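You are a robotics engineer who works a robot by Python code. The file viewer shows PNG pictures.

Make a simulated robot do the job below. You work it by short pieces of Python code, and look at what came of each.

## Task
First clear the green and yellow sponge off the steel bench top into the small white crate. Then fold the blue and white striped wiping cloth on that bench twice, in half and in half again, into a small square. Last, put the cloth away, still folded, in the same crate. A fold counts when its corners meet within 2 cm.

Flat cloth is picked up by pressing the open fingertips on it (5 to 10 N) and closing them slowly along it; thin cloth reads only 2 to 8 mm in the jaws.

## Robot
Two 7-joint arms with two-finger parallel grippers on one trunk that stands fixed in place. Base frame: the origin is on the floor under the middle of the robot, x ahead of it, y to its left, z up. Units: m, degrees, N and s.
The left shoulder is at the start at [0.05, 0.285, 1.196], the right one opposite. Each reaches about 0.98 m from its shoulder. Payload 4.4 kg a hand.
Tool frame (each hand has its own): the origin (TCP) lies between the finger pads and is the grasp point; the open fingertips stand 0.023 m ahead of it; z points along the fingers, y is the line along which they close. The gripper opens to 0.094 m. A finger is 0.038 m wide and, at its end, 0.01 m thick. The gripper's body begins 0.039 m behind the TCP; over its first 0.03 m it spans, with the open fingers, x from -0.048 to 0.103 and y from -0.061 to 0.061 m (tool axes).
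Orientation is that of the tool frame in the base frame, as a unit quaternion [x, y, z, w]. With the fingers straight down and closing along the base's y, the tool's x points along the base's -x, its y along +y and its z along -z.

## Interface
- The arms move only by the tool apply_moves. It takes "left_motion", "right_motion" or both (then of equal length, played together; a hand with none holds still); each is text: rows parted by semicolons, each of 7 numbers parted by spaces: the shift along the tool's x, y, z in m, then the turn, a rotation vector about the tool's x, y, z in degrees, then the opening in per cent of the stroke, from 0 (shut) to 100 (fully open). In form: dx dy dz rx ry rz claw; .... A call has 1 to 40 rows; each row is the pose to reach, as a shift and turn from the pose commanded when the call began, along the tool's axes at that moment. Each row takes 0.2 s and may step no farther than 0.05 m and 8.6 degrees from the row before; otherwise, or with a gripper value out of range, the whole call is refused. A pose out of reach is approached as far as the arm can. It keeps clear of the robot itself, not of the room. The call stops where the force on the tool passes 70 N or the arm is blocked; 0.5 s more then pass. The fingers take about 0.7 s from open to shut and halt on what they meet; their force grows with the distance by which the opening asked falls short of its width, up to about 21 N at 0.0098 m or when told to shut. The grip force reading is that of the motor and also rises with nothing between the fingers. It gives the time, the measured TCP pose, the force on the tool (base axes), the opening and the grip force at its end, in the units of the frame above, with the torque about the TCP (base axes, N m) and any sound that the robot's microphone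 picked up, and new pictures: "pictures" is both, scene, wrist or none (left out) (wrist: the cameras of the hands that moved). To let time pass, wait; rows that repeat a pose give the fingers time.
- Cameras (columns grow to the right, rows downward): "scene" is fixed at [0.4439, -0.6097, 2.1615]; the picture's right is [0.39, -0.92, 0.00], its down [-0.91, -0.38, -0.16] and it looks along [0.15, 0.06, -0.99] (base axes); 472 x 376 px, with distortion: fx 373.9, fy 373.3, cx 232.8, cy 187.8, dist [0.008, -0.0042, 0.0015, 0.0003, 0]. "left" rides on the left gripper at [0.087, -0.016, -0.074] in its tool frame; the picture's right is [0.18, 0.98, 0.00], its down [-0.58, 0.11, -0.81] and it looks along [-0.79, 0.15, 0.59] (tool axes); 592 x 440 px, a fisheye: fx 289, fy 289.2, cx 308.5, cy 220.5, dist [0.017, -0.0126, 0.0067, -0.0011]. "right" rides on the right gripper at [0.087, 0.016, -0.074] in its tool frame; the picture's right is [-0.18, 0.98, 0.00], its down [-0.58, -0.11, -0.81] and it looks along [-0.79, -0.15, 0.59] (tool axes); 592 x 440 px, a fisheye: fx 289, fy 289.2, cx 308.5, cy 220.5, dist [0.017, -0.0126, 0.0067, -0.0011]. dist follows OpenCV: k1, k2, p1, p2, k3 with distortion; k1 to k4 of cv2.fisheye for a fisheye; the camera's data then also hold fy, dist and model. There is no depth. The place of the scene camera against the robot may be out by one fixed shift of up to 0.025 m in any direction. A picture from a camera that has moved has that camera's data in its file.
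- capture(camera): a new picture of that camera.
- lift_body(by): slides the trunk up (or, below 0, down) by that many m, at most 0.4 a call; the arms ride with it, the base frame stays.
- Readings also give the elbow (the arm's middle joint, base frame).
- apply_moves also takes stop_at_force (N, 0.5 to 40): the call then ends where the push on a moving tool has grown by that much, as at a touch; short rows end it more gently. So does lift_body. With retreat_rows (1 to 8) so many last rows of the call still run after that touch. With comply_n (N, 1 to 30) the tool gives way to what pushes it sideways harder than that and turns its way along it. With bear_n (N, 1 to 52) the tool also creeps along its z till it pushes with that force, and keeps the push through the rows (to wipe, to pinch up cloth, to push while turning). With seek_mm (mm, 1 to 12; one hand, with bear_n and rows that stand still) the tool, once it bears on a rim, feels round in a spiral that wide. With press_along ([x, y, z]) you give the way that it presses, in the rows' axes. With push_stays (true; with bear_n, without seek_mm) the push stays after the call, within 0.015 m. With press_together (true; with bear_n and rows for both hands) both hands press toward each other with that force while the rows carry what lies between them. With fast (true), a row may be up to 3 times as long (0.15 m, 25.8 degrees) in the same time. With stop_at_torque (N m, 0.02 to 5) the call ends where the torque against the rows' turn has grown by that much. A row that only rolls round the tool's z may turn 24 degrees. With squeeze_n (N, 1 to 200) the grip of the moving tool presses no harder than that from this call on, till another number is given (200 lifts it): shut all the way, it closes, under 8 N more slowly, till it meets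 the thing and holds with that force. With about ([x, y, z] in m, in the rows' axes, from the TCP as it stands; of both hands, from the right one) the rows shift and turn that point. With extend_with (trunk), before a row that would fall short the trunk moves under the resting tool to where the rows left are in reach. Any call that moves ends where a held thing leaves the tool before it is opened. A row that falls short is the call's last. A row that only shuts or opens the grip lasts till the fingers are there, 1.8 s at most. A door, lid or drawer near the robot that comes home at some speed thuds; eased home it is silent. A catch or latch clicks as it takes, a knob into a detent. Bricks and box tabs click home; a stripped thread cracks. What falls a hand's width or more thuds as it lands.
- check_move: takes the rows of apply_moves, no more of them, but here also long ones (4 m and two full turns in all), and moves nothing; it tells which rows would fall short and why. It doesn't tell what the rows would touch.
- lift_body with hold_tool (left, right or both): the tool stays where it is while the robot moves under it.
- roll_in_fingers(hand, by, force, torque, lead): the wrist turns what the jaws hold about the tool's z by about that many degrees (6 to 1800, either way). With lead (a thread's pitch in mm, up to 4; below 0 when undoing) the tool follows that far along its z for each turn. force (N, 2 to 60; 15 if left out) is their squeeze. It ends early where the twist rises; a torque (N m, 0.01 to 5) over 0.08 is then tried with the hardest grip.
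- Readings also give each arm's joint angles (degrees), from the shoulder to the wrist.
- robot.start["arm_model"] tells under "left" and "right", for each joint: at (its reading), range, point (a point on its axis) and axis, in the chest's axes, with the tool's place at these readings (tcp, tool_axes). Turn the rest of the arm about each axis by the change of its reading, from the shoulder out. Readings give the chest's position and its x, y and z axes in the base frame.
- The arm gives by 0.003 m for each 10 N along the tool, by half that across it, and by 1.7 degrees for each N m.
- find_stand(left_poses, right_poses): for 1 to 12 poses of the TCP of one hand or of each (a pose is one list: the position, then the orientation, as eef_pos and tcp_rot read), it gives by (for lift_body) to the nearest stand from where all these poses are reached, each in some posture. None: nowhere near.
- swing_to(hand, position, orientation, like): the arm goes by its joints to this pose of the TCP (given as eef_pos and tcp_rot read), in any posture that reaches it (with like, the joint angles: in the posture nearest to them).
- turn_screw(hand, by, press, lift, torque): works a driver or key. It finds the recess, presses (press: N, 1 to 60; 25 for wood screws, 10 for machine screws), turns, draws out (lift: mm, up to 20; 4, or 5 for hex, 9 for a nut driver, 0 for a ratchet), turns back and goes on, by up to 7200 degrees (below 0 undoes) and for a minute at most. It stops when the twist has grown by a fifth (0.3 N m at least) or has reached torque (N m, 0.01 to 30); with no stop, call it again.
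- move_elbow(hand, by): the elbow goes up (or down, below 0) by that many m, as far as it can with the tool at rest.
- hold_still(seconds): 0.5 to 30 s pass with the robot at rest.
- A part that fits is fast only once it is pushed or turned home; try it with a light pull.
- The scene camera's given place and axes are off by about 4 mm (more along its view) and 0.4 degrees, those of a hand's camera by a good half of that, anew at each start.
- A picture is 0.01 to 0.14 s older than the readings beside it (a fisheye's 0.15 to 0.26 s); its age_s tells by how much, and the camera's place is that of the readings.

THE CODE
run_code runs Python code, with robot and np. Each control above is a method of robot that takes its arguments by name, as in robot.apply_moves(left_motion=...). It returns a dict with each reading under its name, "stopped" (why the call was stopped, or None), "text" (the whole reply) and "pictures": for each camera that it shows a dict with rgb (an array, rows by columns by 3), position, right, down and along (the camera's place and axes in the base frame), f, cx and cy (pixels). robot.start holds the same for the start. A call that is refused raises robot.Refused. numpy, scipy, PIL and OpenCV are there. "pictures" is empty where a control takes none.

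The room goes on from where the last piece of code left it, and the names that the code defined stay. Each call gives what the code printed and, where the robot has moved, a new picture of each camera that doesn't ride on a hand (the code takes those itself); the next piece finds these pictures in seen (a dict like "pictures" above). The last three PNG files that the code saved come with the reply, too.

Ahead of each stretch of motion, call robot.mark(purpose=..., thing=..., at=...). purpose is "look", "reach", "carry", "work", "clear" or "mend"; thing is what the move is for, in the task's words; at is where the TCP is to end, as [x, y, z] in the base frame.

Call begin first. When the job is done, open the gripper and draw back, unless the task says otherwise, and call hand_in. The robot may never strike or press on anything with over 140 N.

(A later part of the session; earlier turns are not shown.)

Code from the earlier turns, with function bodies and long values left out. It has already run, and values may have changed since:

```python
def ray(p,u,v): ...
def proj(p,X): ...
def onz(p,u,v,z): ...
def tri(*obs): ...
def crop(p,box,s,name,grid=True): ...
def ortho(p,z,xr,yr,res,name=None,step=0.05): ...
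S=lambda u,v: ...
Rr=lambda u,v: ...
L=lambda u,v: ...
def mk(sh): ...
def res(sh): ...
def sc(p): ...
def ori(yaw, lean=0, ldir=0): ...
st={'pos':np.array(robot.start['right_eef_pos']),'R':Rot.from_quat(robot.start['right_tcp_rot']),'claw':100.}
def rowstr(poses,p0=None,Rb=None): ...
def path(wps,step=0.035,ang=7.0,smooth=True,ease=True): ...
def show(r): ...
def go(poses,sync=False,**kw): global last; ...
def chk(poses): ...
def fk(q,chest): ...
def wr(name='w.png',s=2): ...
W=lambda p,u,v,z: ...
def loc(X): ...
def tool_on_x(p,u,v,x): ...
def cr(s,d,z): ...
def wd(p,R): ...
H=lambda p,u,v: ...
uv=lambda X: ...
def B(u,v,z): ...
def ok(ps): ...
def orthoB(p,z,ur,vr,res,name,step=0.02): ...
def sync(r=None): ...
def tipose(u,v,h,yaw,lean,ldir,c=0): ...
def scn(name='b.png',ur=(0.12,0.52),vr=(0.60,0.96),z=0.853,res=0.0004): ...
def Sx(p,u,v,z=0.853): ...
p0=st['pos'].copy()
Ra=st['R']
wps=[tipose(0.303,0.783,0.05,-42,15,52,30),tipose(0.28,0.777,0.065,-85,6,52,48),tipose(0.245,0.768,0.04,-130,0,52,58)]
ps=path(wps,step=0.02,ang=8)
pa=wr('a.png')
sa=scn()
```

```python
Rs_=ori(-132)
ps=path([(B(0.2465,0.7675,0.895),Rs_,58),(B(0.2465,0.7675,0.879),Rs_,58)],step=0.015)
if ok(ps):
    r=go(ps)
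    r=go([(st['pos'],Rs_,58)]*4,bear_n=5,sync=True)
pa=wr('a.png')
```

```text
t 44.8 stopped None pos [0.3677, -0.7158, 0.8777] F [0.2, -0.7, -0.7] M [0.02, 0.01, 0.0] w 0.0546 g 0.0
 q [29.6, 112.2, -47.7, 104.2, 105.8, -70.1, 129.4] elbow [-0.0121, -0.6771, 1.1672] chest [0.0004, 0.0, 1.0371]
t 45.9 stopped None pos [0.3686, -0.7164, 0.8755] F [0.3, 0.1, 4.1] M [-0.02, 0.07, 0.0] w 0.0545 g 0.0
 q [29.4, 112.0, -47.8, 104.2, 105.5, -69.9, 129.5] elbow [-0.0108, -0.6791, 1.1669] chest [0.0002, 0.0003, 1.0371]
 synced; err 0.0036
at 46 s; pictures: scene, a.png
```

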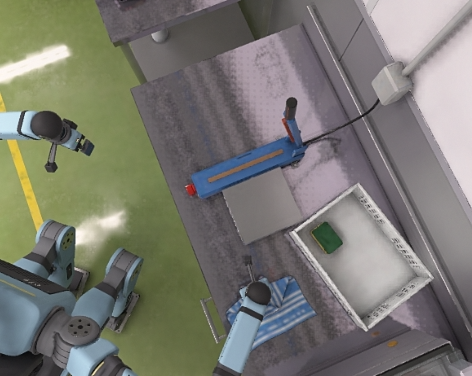

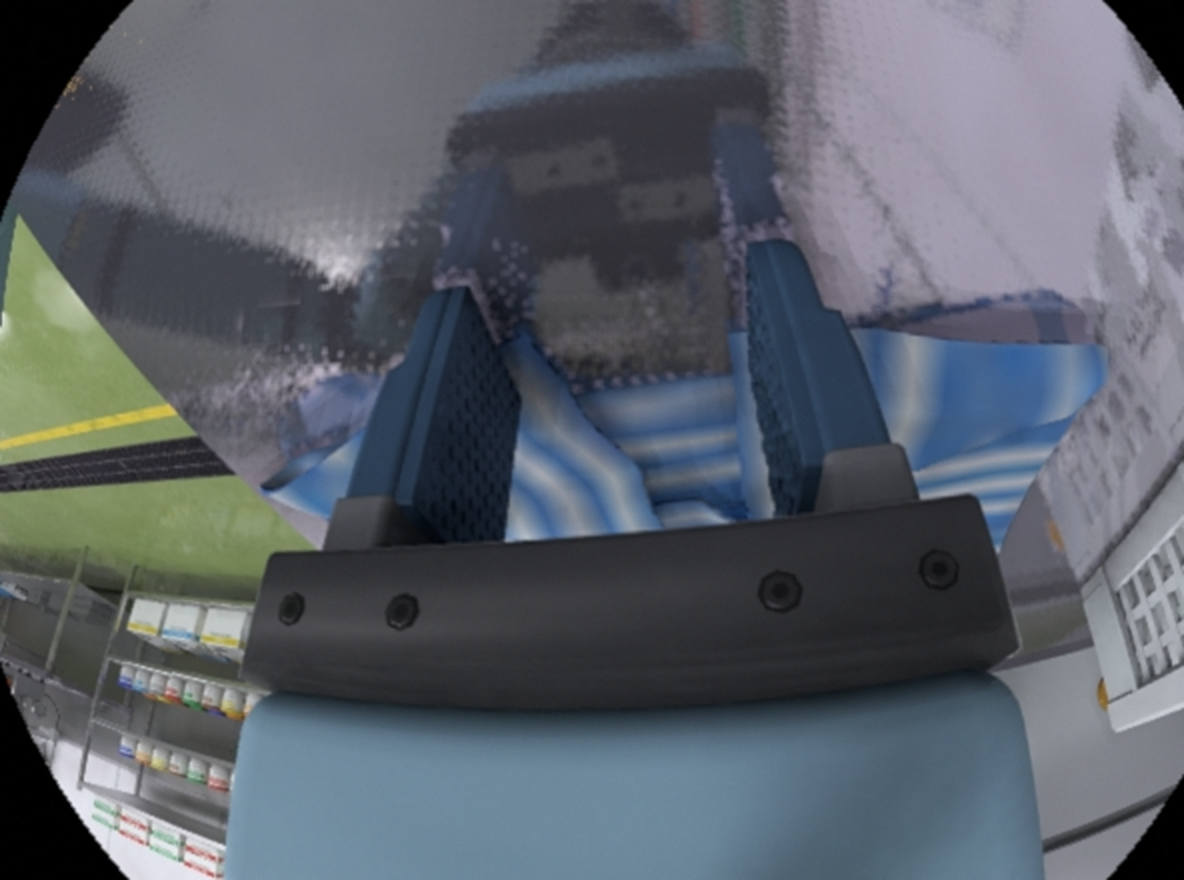

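```python
p0=st['pos'].copy(); Ra=st['R']
rows=[(p0+B(-0.046*f,-0.007*f**1.5,0),Ra,c) for f,c in zip([0.1,0.25,0.42,0.6,0.78,0.92,1.0],[58,62,68,75,83,91,96])]
r=go(rows,bear_n=5,sync=True)
pa=wr('a.png'); sa=scn()
orthoB(pa,0.853,(0.16,0.42),(0.63,0.94),0.0003,'c.png',step=0.01)
```

```text
t 47.7 stopped None pos [0.3949, -0.6794, 0.8741] F [-1.5, -0.5, 5.6] M [0.02, 0.16, 0.02] w 0.0901 g 0.1
 q [27.2, 107.6, -41.2, 106.2, 101.9, -73.8, 136.6] elbow [0.0099, -0.6888, 1.1448] chest [0.0001, 0.0003, 1.0371]
 synced; err 0.002
at 48 s; pictures: scene, a.png, b.png, c.png
```

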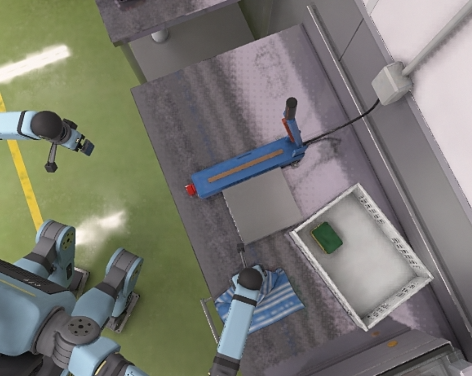

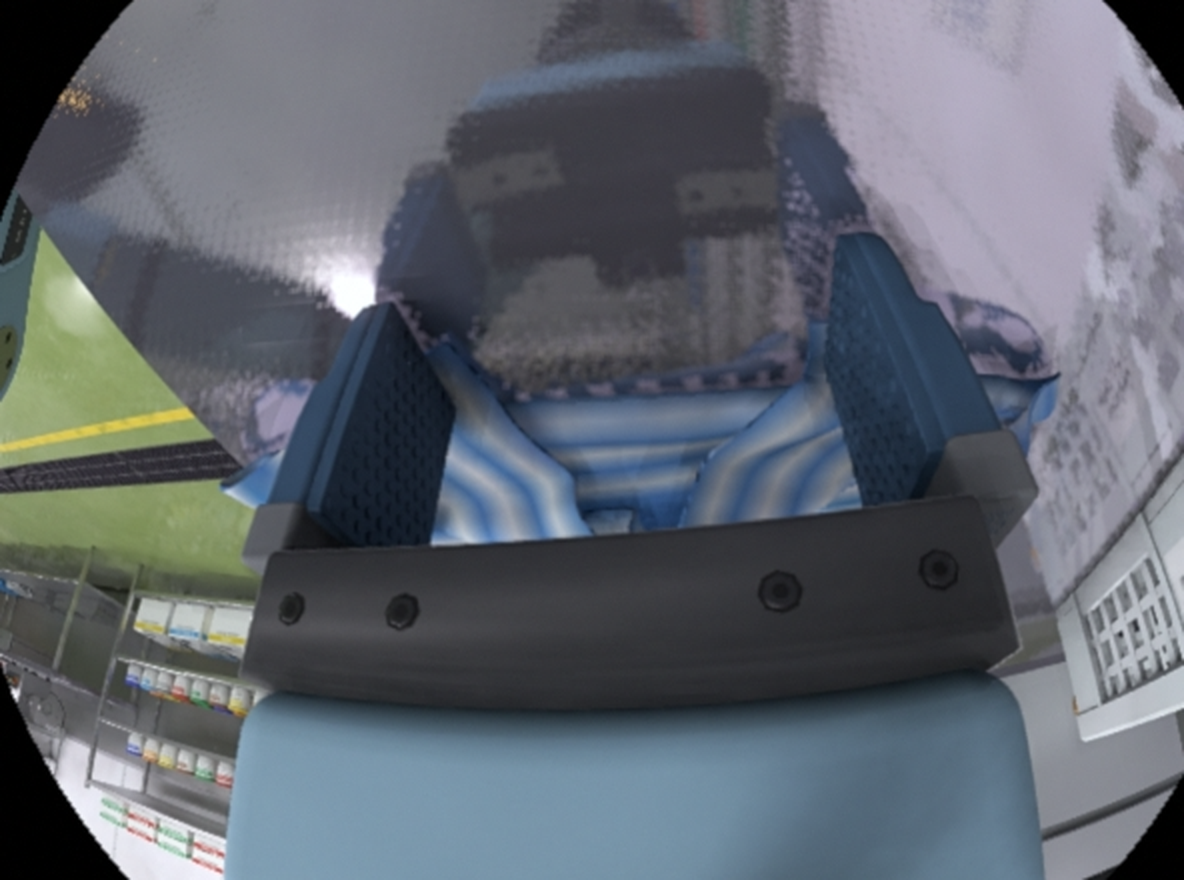

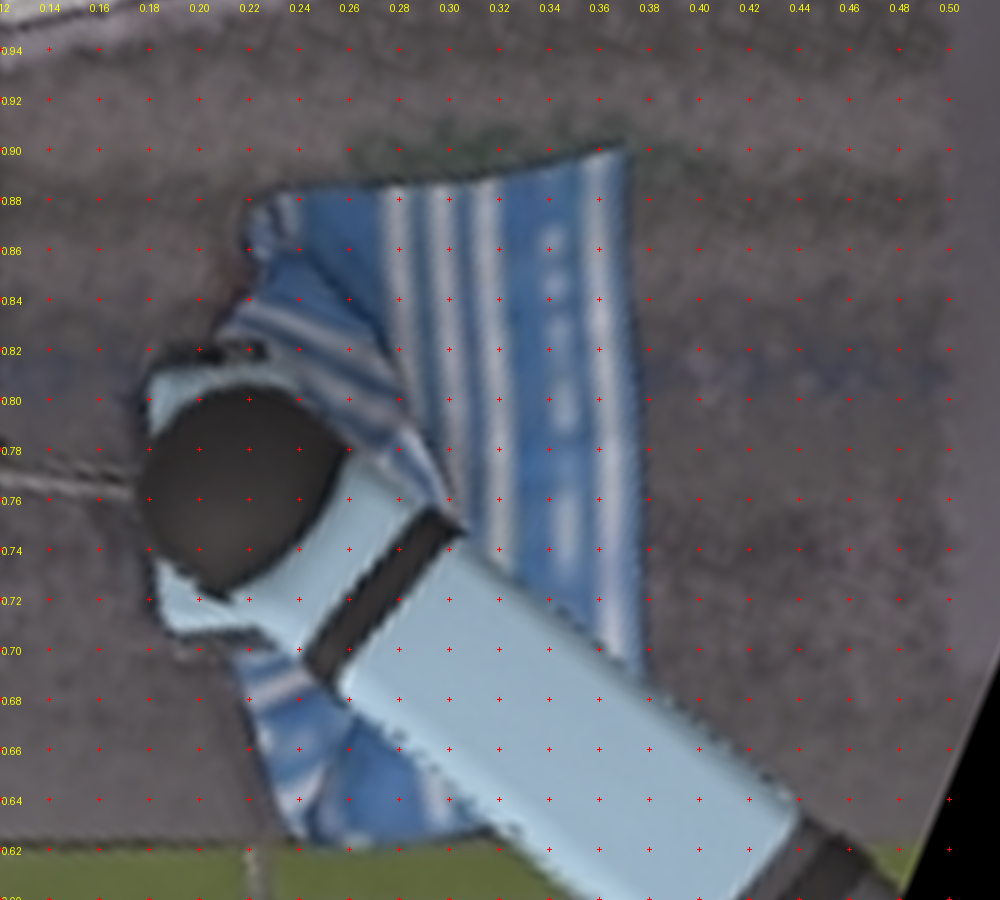

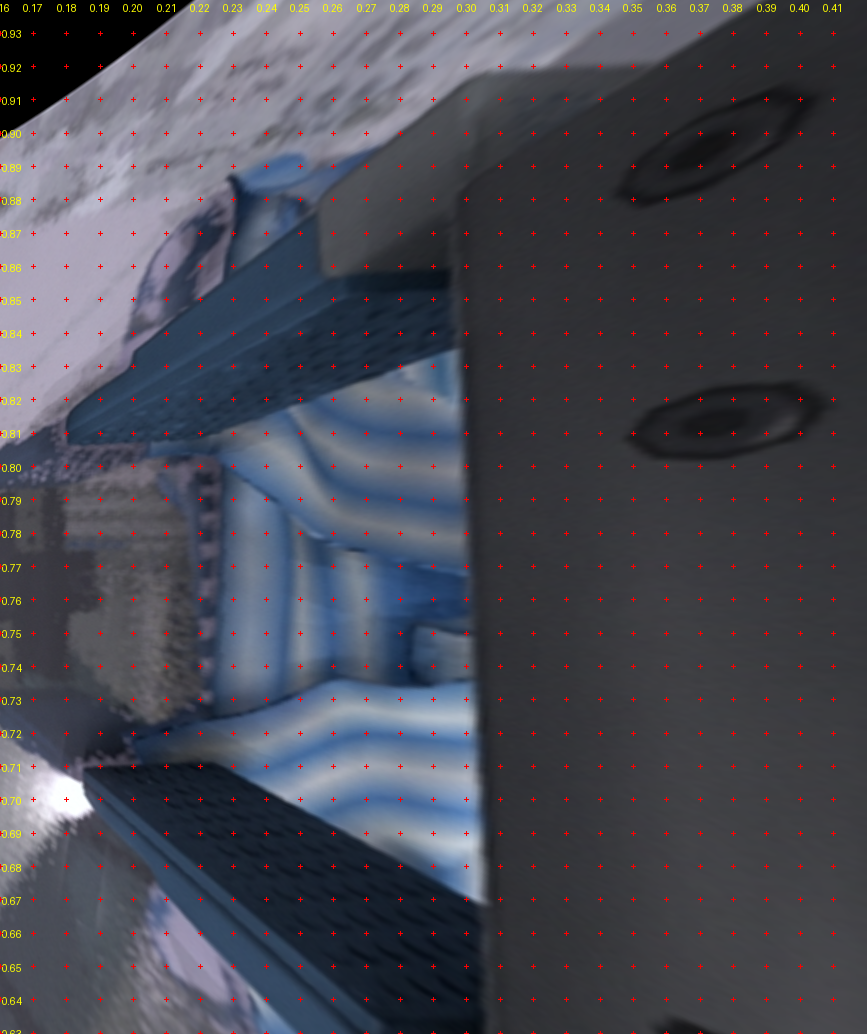

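```python
robot.mark(purpose='reach',thing='near corner of the wiping cloth',at=list(B(0.20,0.693,0.875)))
wps=[tipose(0.200,0.759,0.025,-131,0,52,96),tipose(0.198,0.73,0.045,-122,0,52,70),tipose(0.197,0.697,0.04,-112,0,52,42)]
ps=path(wps,step=0.016,ang=6)
if ok(ps):
    r=go(ps,sync=True); print(uv(r['right_elbow']))
pa=wr('a.png'); sa=scn(ur=(0.08,0.48),vr=(0.58,0.94))
orthoB(pa,0.853,(0.16,0.42),(0.6,0.9),0.0003,'c.png',step=0.01)
```

```text
t 49.6 stopped None pos [0.3549, -0.6308, 0.9126] F [-0.1, 0.1, 0.0] M [-0.02, 0.0, 0.03] w 0.039 g 0.1
 q [33.2, 115.4, -44.4, 117.0, 105.8, -73.2, 120.8] elbow [-0.0315, -0.6717, 1.1814] chest [0.0005, -0.0002, 1.0371]
 synced; err 0.0024

(0.4972, 0.4527, 1.1814)
at 50 s; pictures: scene, a.png, b.png, c.png
```

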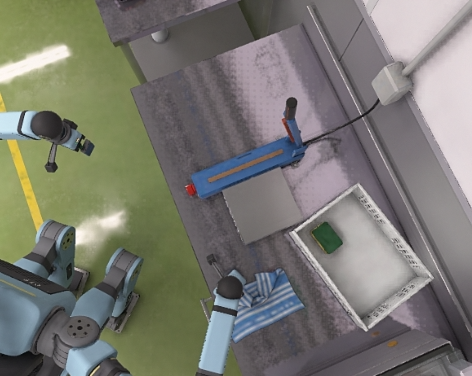

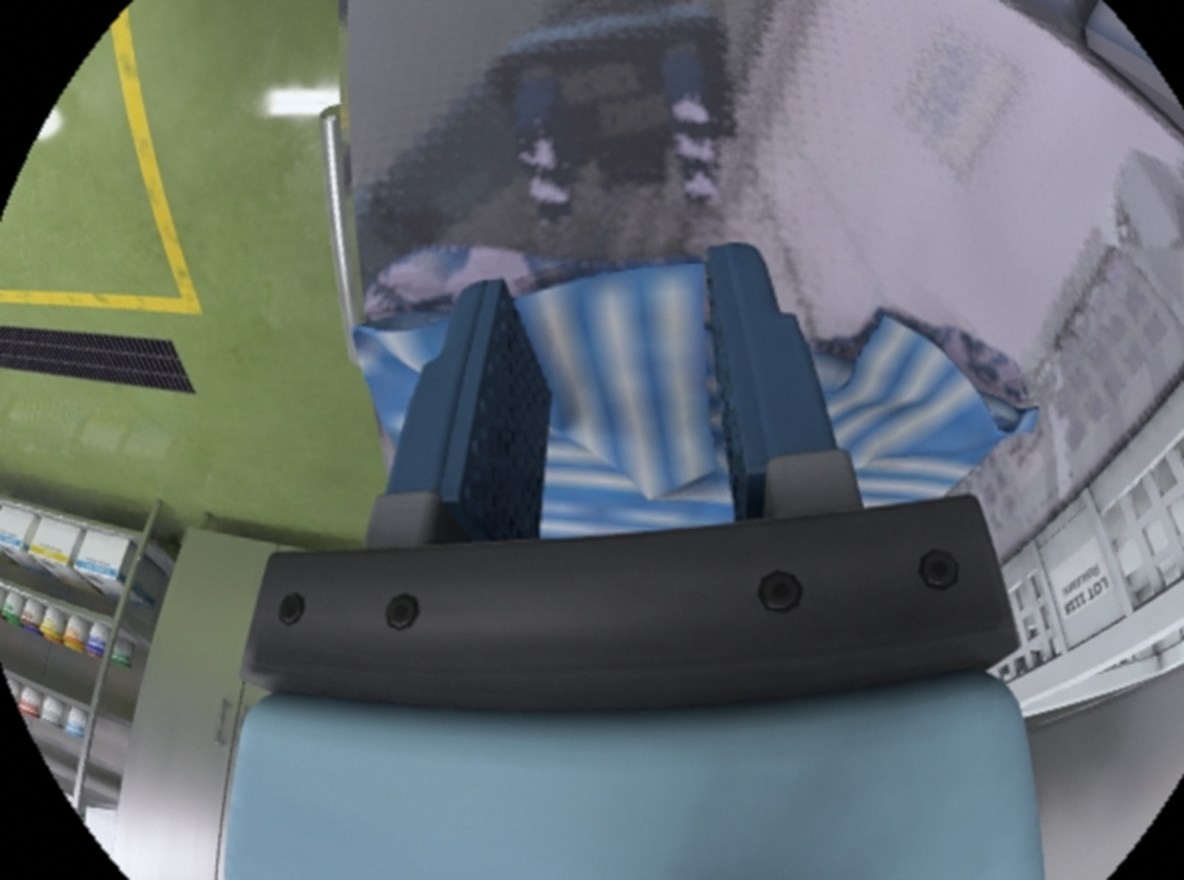

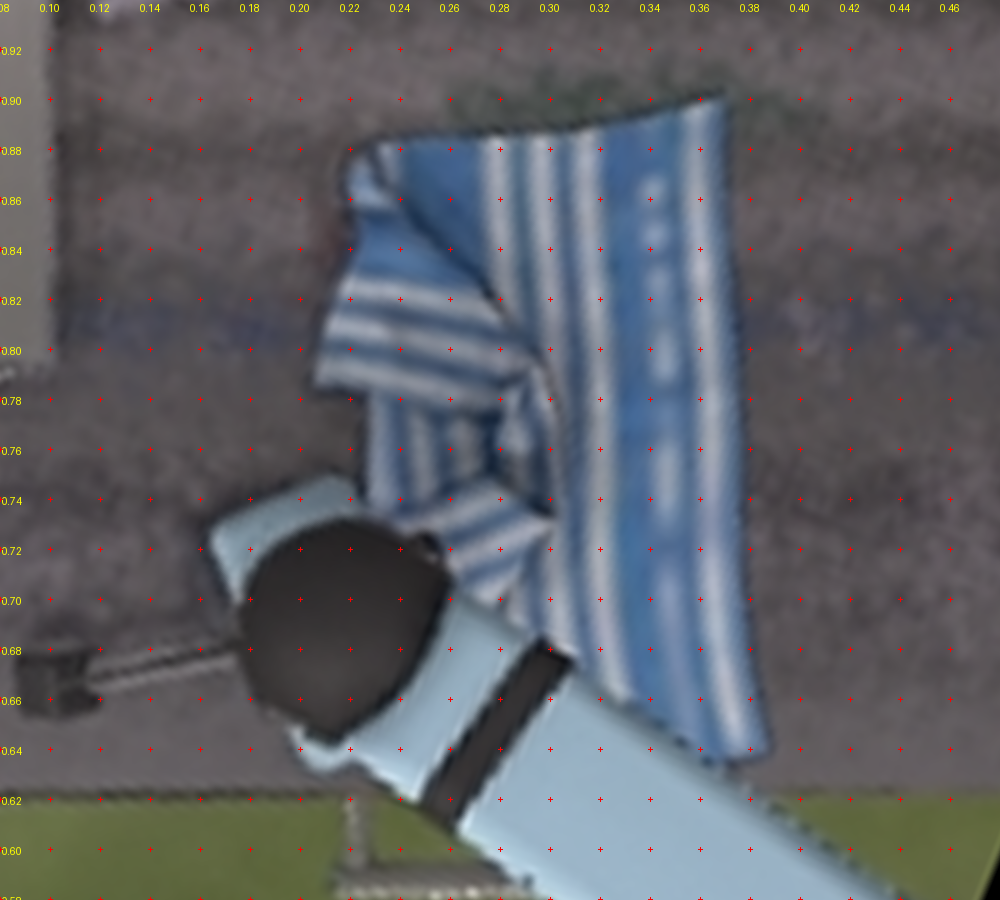

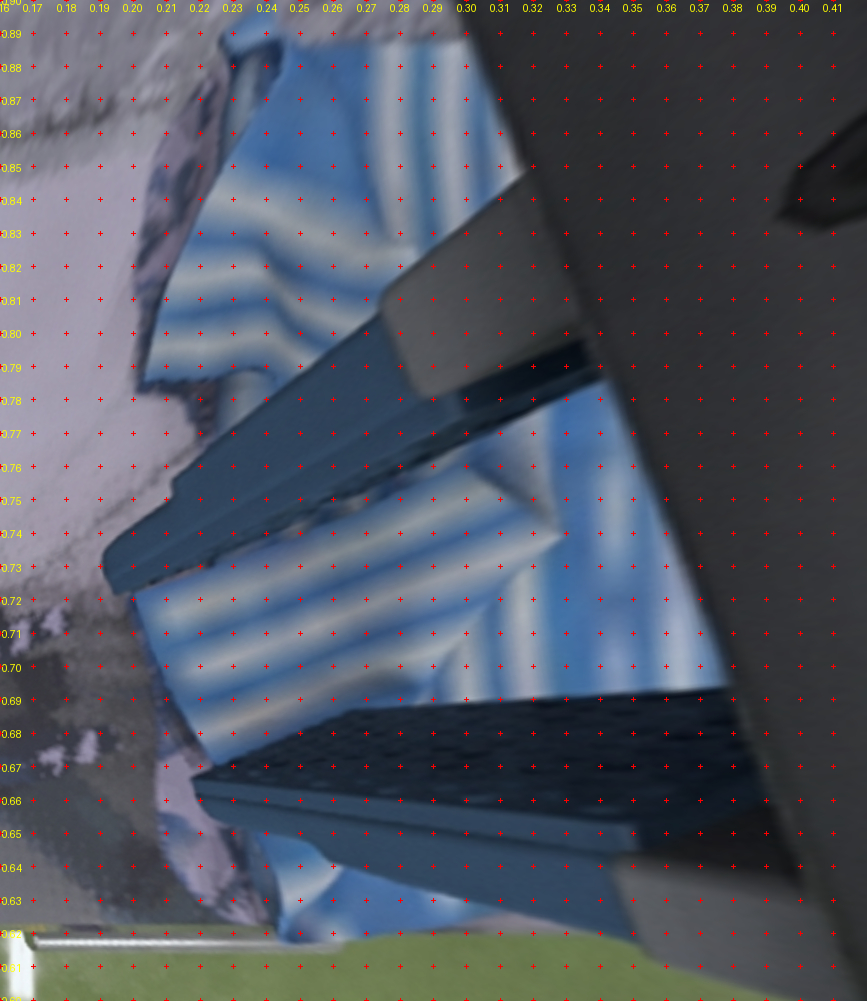

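```python
Rc=ori(-116)
ps=path([(B(0.2015,0.695,0.895),Rc,40),(B(0.2015,0.695,0.879),Rc,40)],step=0.015)
if ok(ps):
    r=go(ps)
    r=go([(st['pos'],Rc,40)]*4,bear_n=6,sync=True)
    pb=wr('b.png')
    rows=[(st['pos'],st['R'],c) for c in [35,30,25,20,15,10,5,0,0]]
    r=go(rows,bear_n=6,sync=True)
pa=wr('a.png')
```

```text
t 50.7 stopped None pos [0.3481, -0.6348, 0.8786] F [-0.4, 0.3, 0.5] M [0.01, -0.01, -0.02] w 0.0381 g 0.1
 q [32.1, 114.9, -48.5, 117.5, 103.5, -68.5, 124.4] elbow [-0.0238, -0.6713, 1.1812] chest [0.0004, -0.0001, 1.0371]
t 51.8 stopped None pos [0.3493, -0.6358, 0.8748] F [1.0, 0.5, 6.9] M [-0.04, 0.18, -0.02] w 0.0381 g 0.5
 q [31.7, 114.6, -48.6, 117.5, 102.9, -68.3, 124.7] elbow [-0.0216, -0.6732, 1.1798] chest [0.0001, 0.0004, 1.0372]
 synced; err 0.0046

t 55.2 stopped None pos [0.3497, -0.6354, 0.8748] F [-0.7, -0.6, 7.1] M [-0.04, 0.15, -0.02] w 0.0073 g 11.9
 q [31.7, 114.6, -48.5, 117.5, 102.8, -68.3, 124.7] elbow [-0.0217, -0.6743, 1.1777] chest [0.0, 0.0004, 1.0371]
 synced; err 0.0006
at 55 s; pictures: scene, b.png, a.png
```

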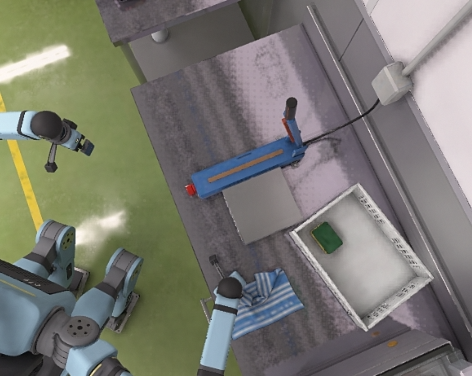

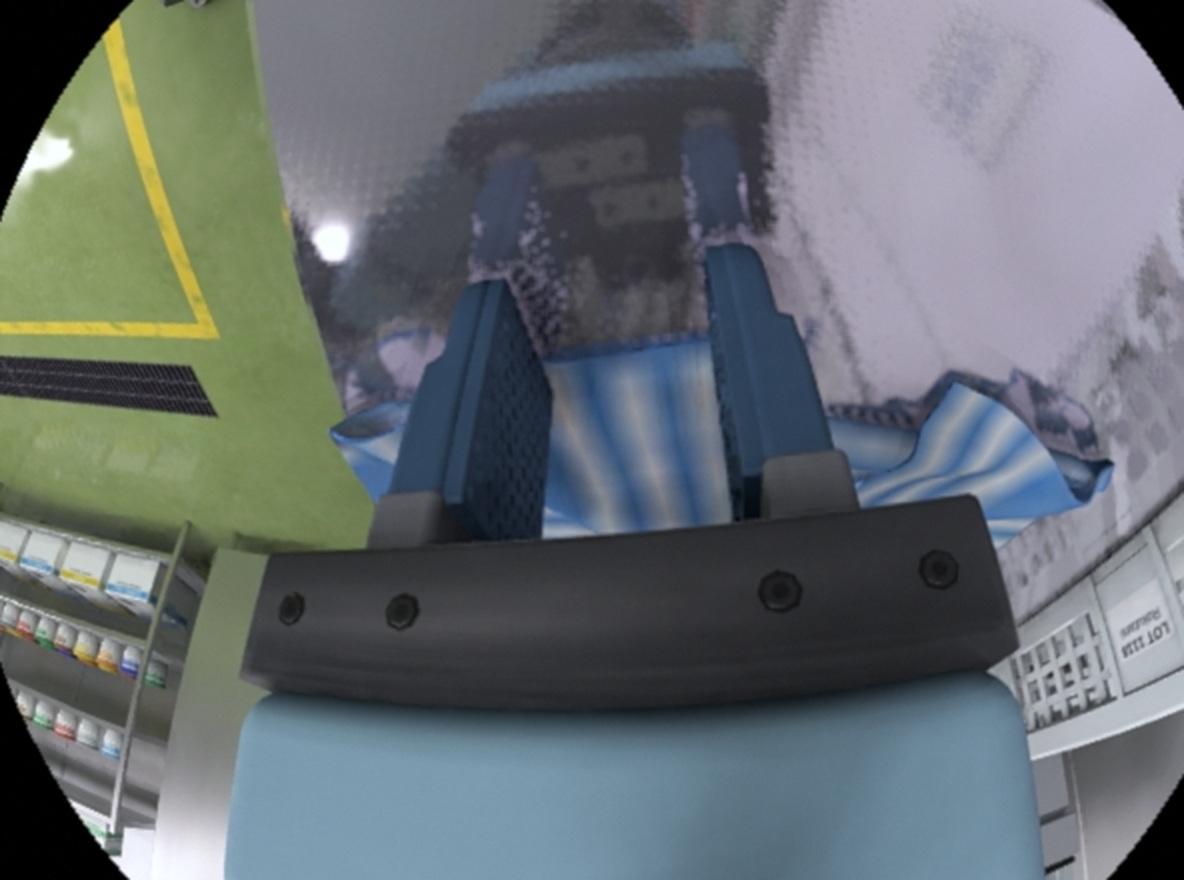

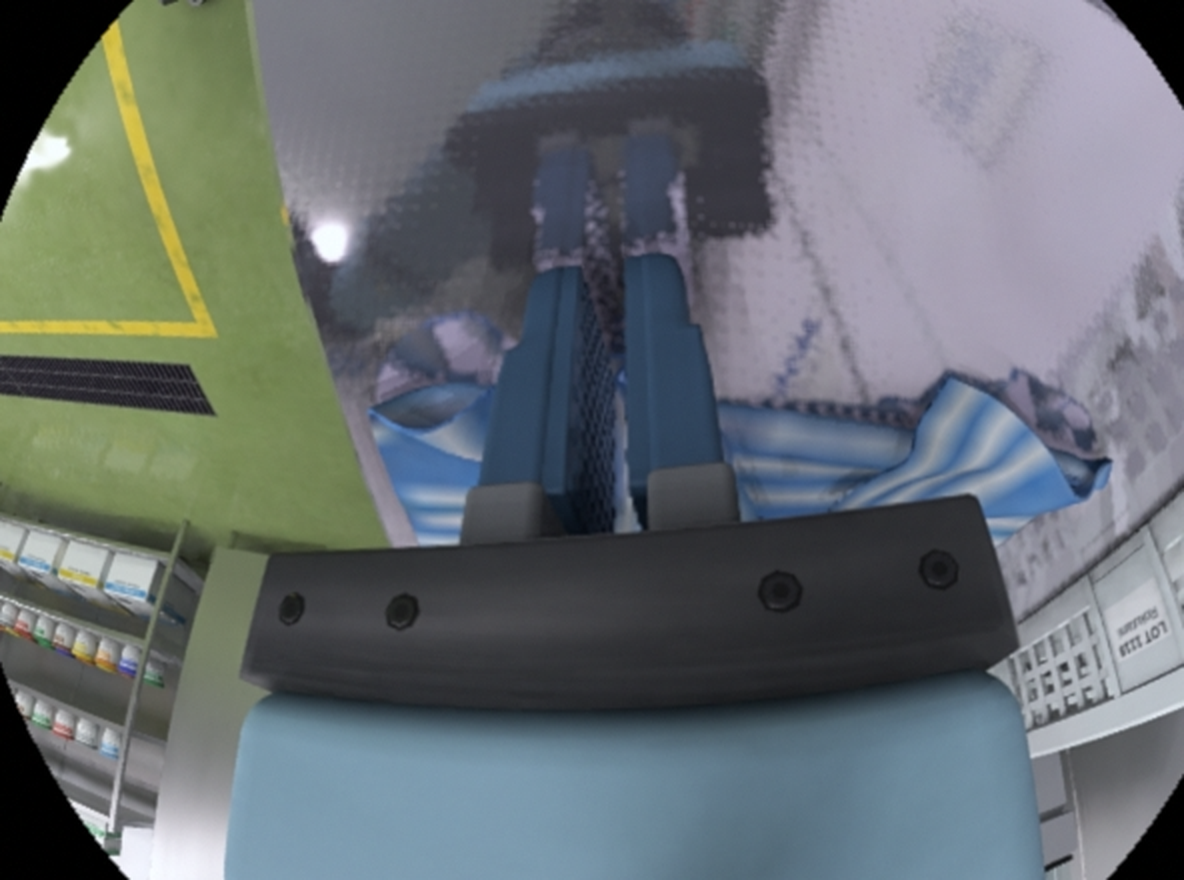

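```python
r=robot.hold_still(seconds=0.5); show(r); last=r
pa=wr('a.png'); crop(pa,(220,110,400,280),6,'b.png')
```

```text
t 55.7 stopped None pos [0.3497, -0.6354, 0.8748] F [-1.5, 0.1, 6.6] M [-0.09, 0.11, 0.0] w 0.0073 g 12.0
 q [31.7, 114.6, -48.5, 117.5, 102.8, -68.3, 124.7] elbow [-0.0217, -0.6743, 1.1777] chest [0.0001, 0.0004, 1.0371]
at 56 s; pictures: scene, a.png, b.png
```

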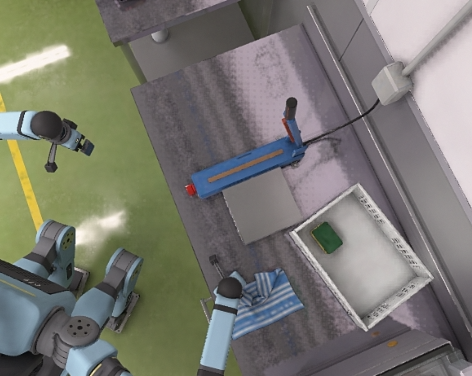

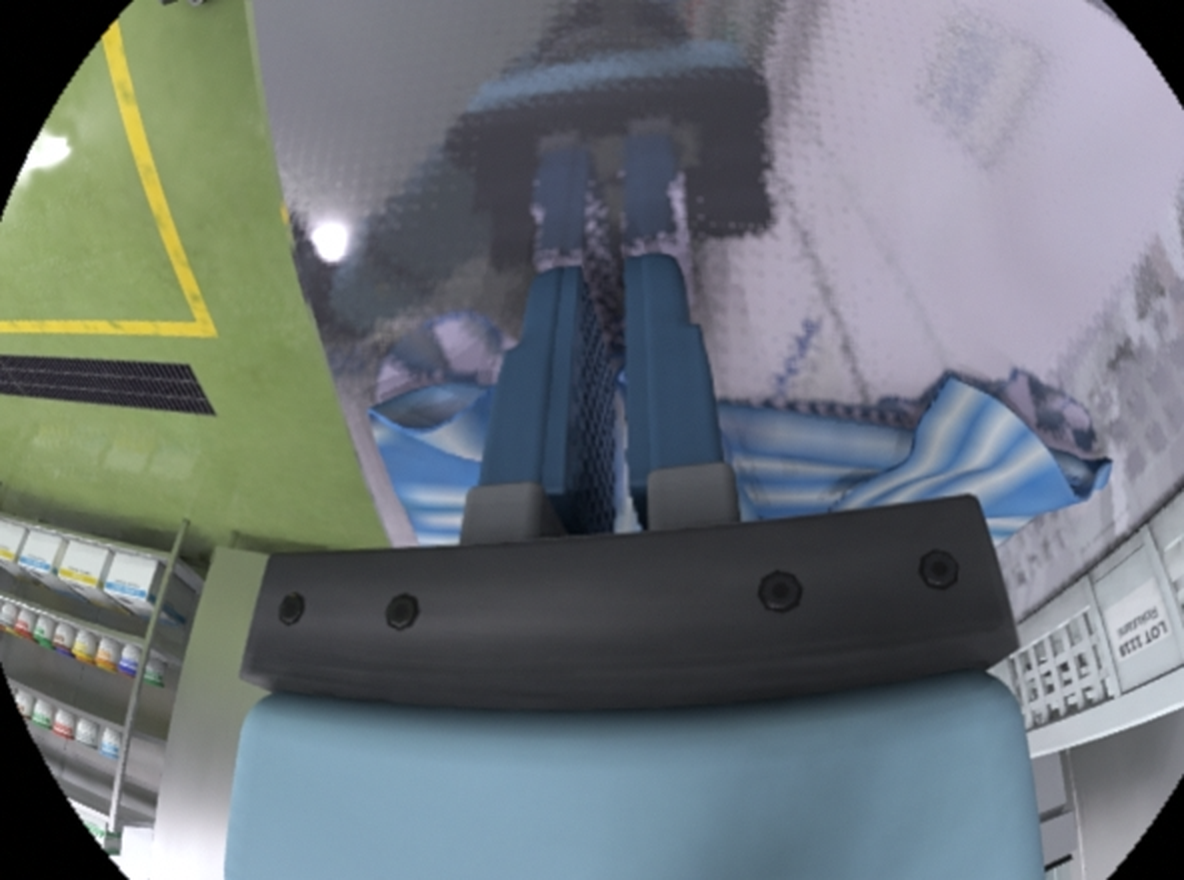

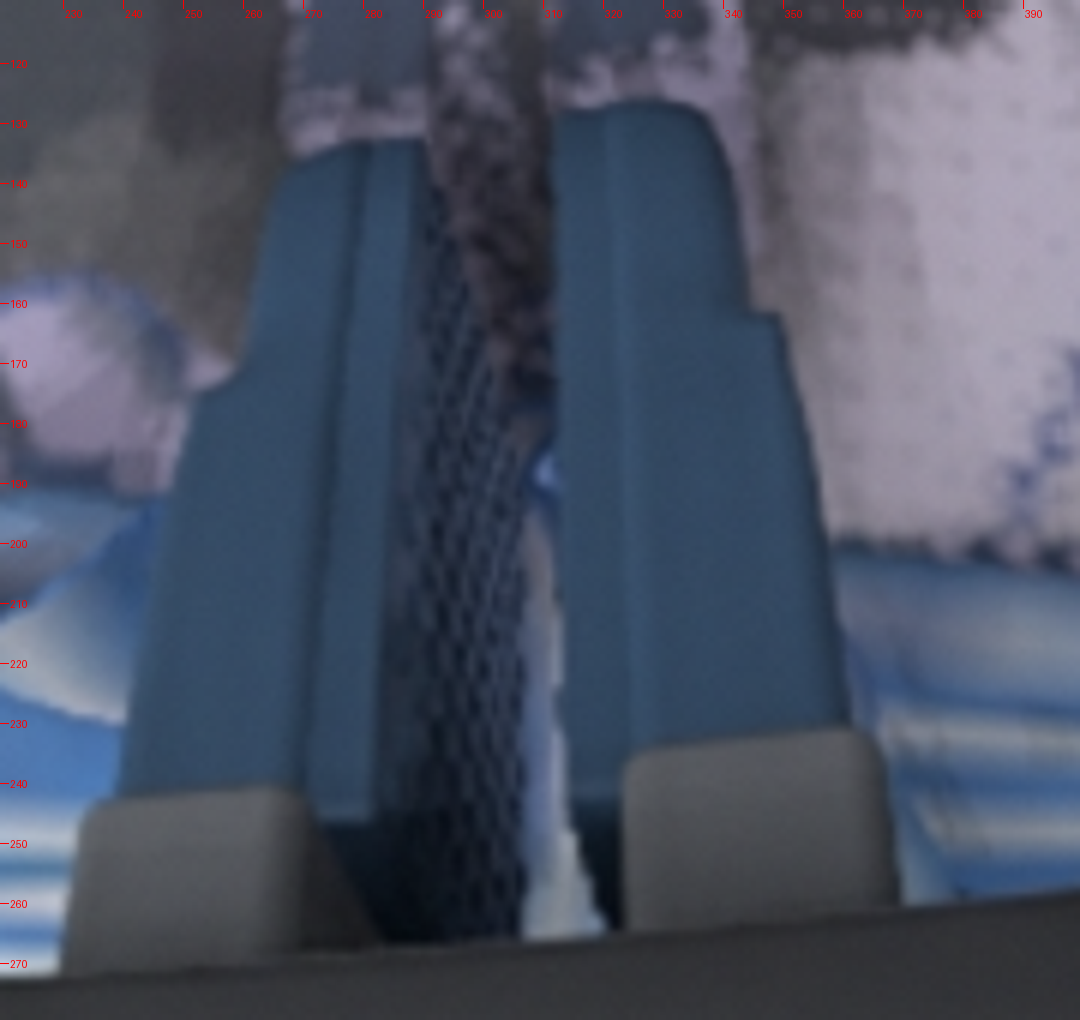

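```python
robot.mark(purpose='work',thing='near corner of the wiping cloth',at=list(B(0.37,0.65,0.885)))
wps=[tipose(0.203,0.696,0.008,-116,0,15),tipose(0.209,0.694,0.032,-116,4,15)]
ps=path(wps,step=0.008,ang=6)
if ok(ps):
    r=go(ps,sync=True)
pa=wr('a.png'); sa=scn(ur=(0.08,0.48),vr=(0.58,0.94))
```

```text
t 57.4 stopped None pos [0.3414, -0.6386, 0.9044] F [0.3, 0.5, 0.3] M [-0.01, 0.0, 0.0] w 0.0073 g 11.5
 q [35.5, 118.5, -50.0, 118.4, 106.6, -66.3, 121.7] elbow [-0.0486, -0.6621, 1.1954] chest [0.0005, -0.0001, 1.0371]
 synced; err 0.0016
at 57 s; pictures: scene, a.png, b.png
```

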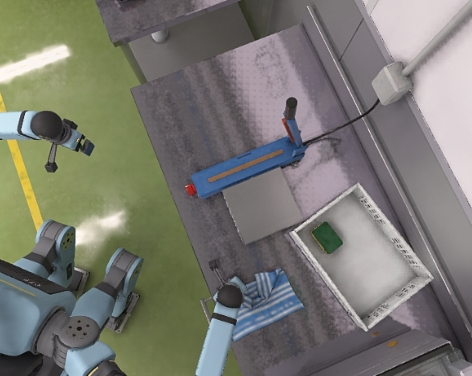

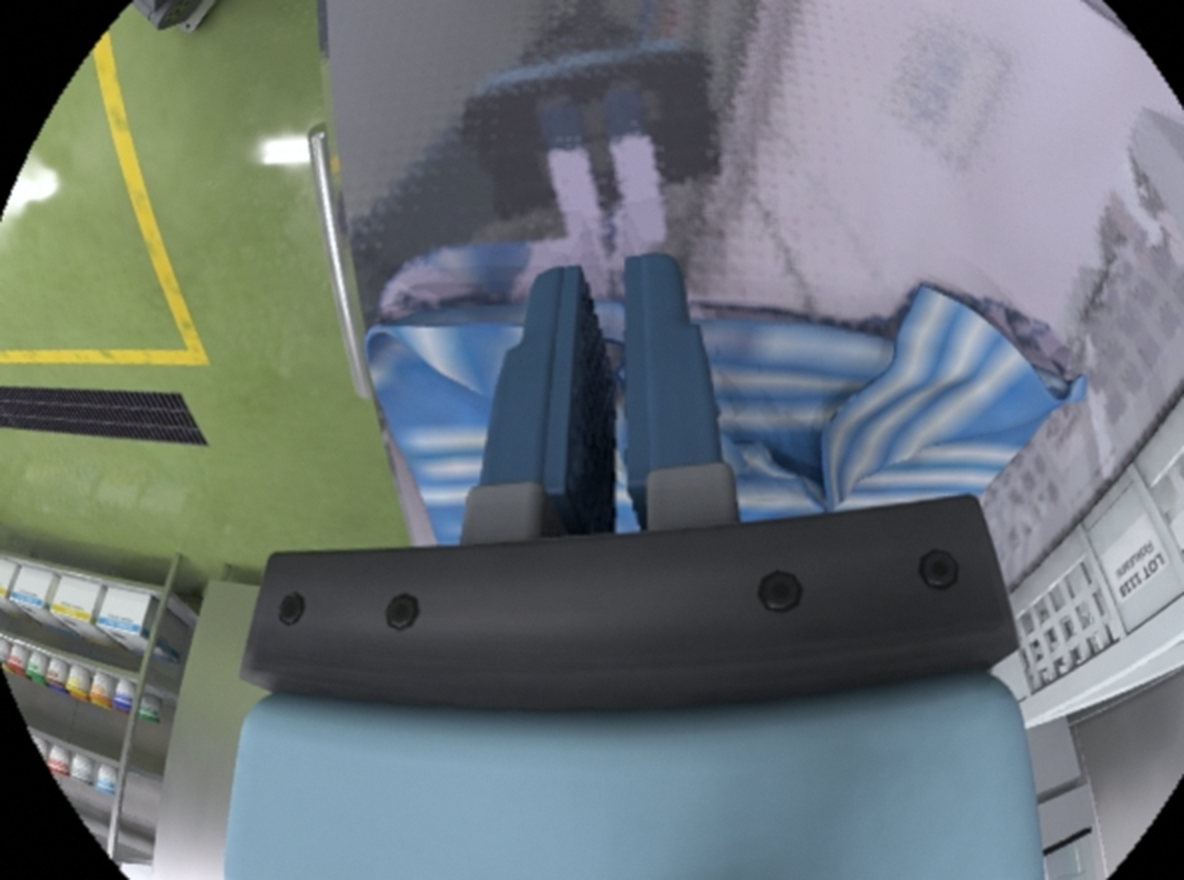

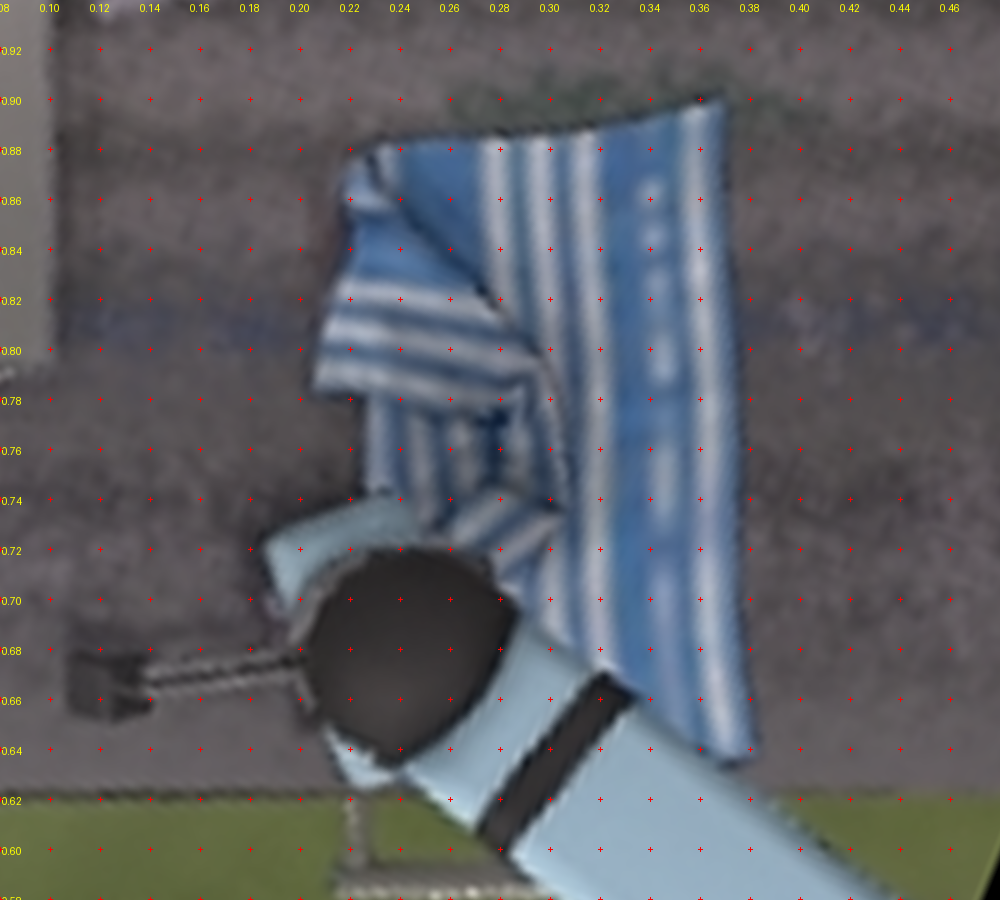

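```python
def hp(u,v,h,yaw,lean,ldir,c=0,xo=-0.015):
    R=ori(yaw,lean,ldir); return (B(u,v,0.851+h)-R.apply([xo,0,0.021]),R,c)
wps=[hp(0.245,0.688,0.07,-114,14,18),hp(0.285,0.668,0.088,-111,30,20),hp(0.325,0.650,0.068,-108,43,22)]
ps=path(wps,step=0.014,ang=5)
print(len(ps))
if ok(ps):
    r=go(ps); print(uv(r['right_elbow']))
pa=wr('a.png'); sa=scn(ur=(0.12,0.52),vr=(0.58,0.94))
```

```text
13
t 60.5 stopped None pos [0.2185, -0.6814, 0.9398] F [-0.1, 0.3, -0.6] M [0.01, 0.0, 0.01] w 0.0025 g 20.9
 q [76.9, 140.1, -84.4, 120.3, 132.0, -53.2, 74.5] elbow [-0.2493, -0.5694, 1.1078] chest [0.0004, -0.0003, 1.0371]
(0.5789, 0.2263, 1.1078)
at 60 s; pictures: scene, a.png, b.png
```

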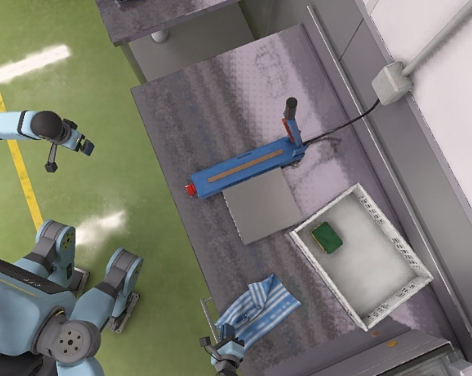

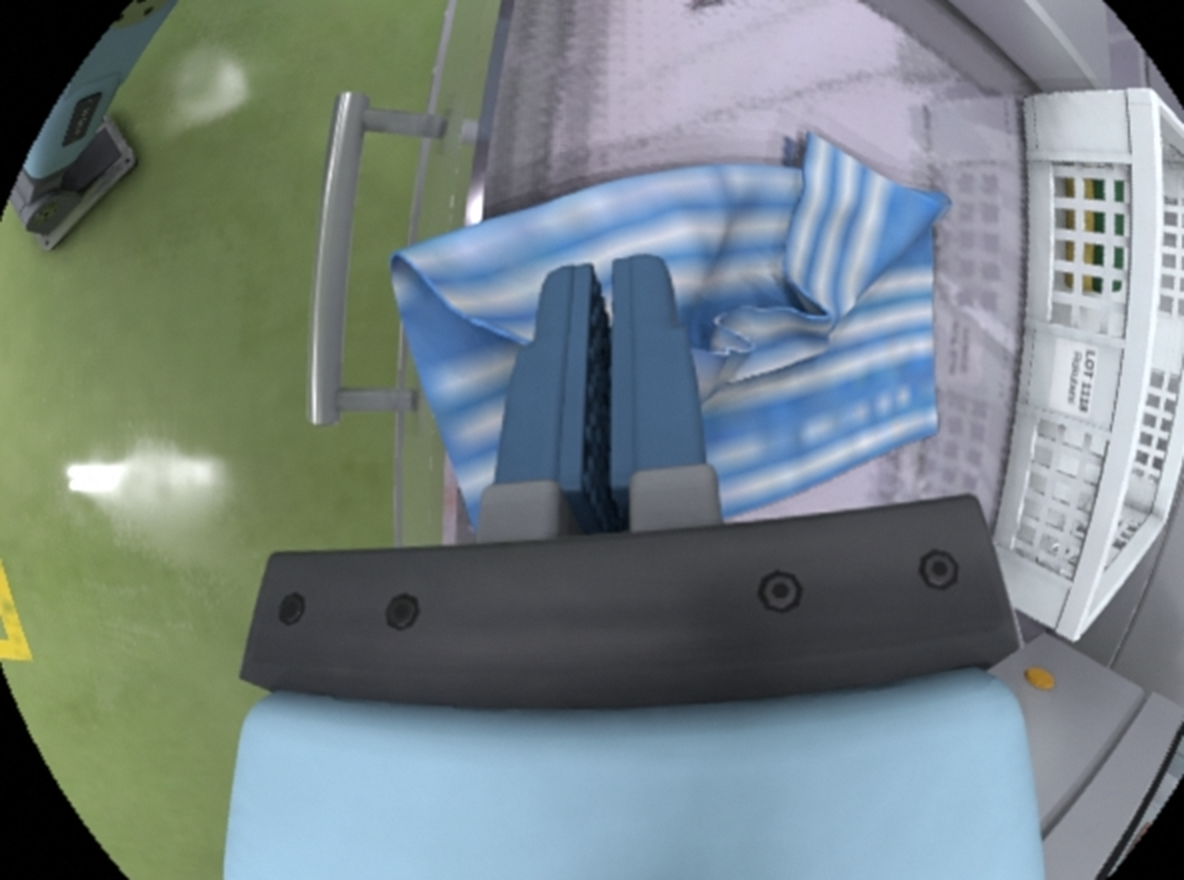

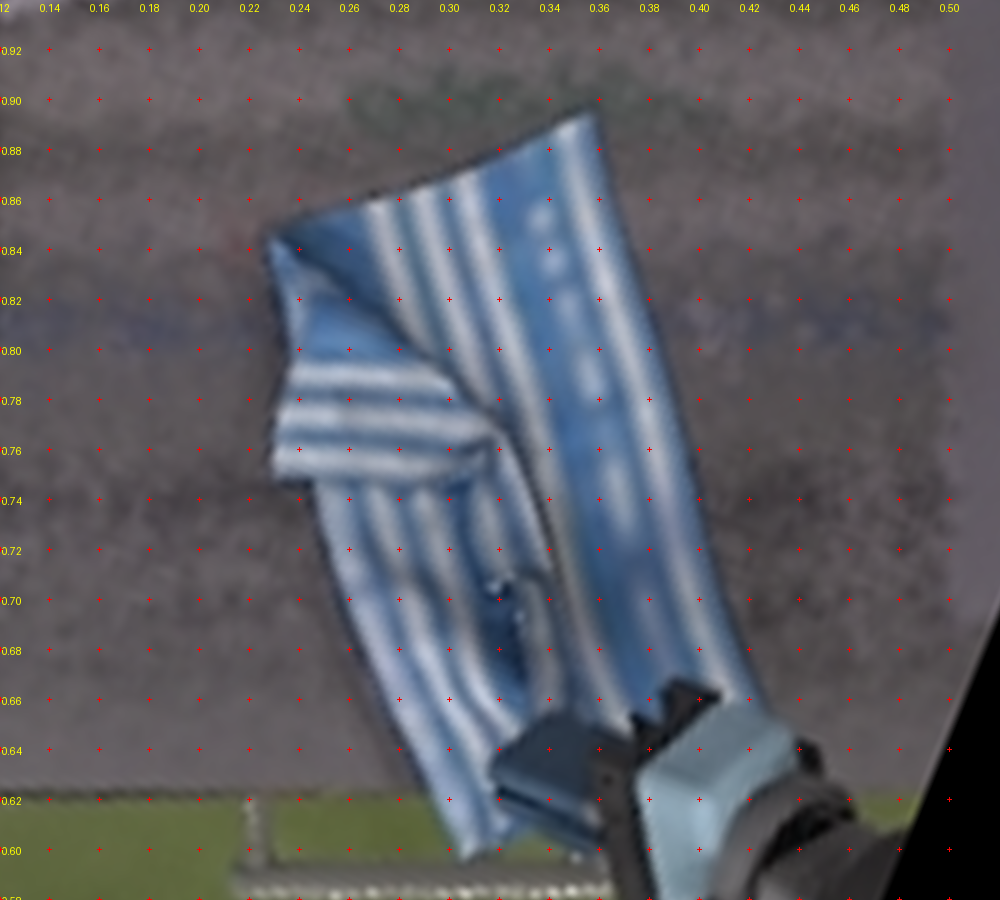

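```python
crop(pa,(180,50,490,280),4,'a.png')
orthoB(pa,0.853,(0.18,0.48),(0.56,0.92),0.00035,'b.png',step=0.01)
for nm,w,sv in [('foldend',(392,257),(0.305,0.597)),('Atip',(808,132),(0.229,0.749)),('curl',(718,318),(0.319,0.705)),('earcrease',(832,320),(0.318,0.765))]:
    X,e=tri(H(pa,*w),Sx(sa,*sv)); print(nm,uv(X),e)
```

```text
foldend (0.3026, 0.5968, 0.8616) [0.0017, 0.0017]
Atip (0.2271, 0.7484, 0.8618) [0.0013, 0.0013]
curl (0.3125, 0.7052, 0.8751) [0.0029, 0.0029]
earcrease (0.3088, 0.7638, 0.8748) [0.0057, 0.0057]
at 60 s; pictures: a.png, b.png
```

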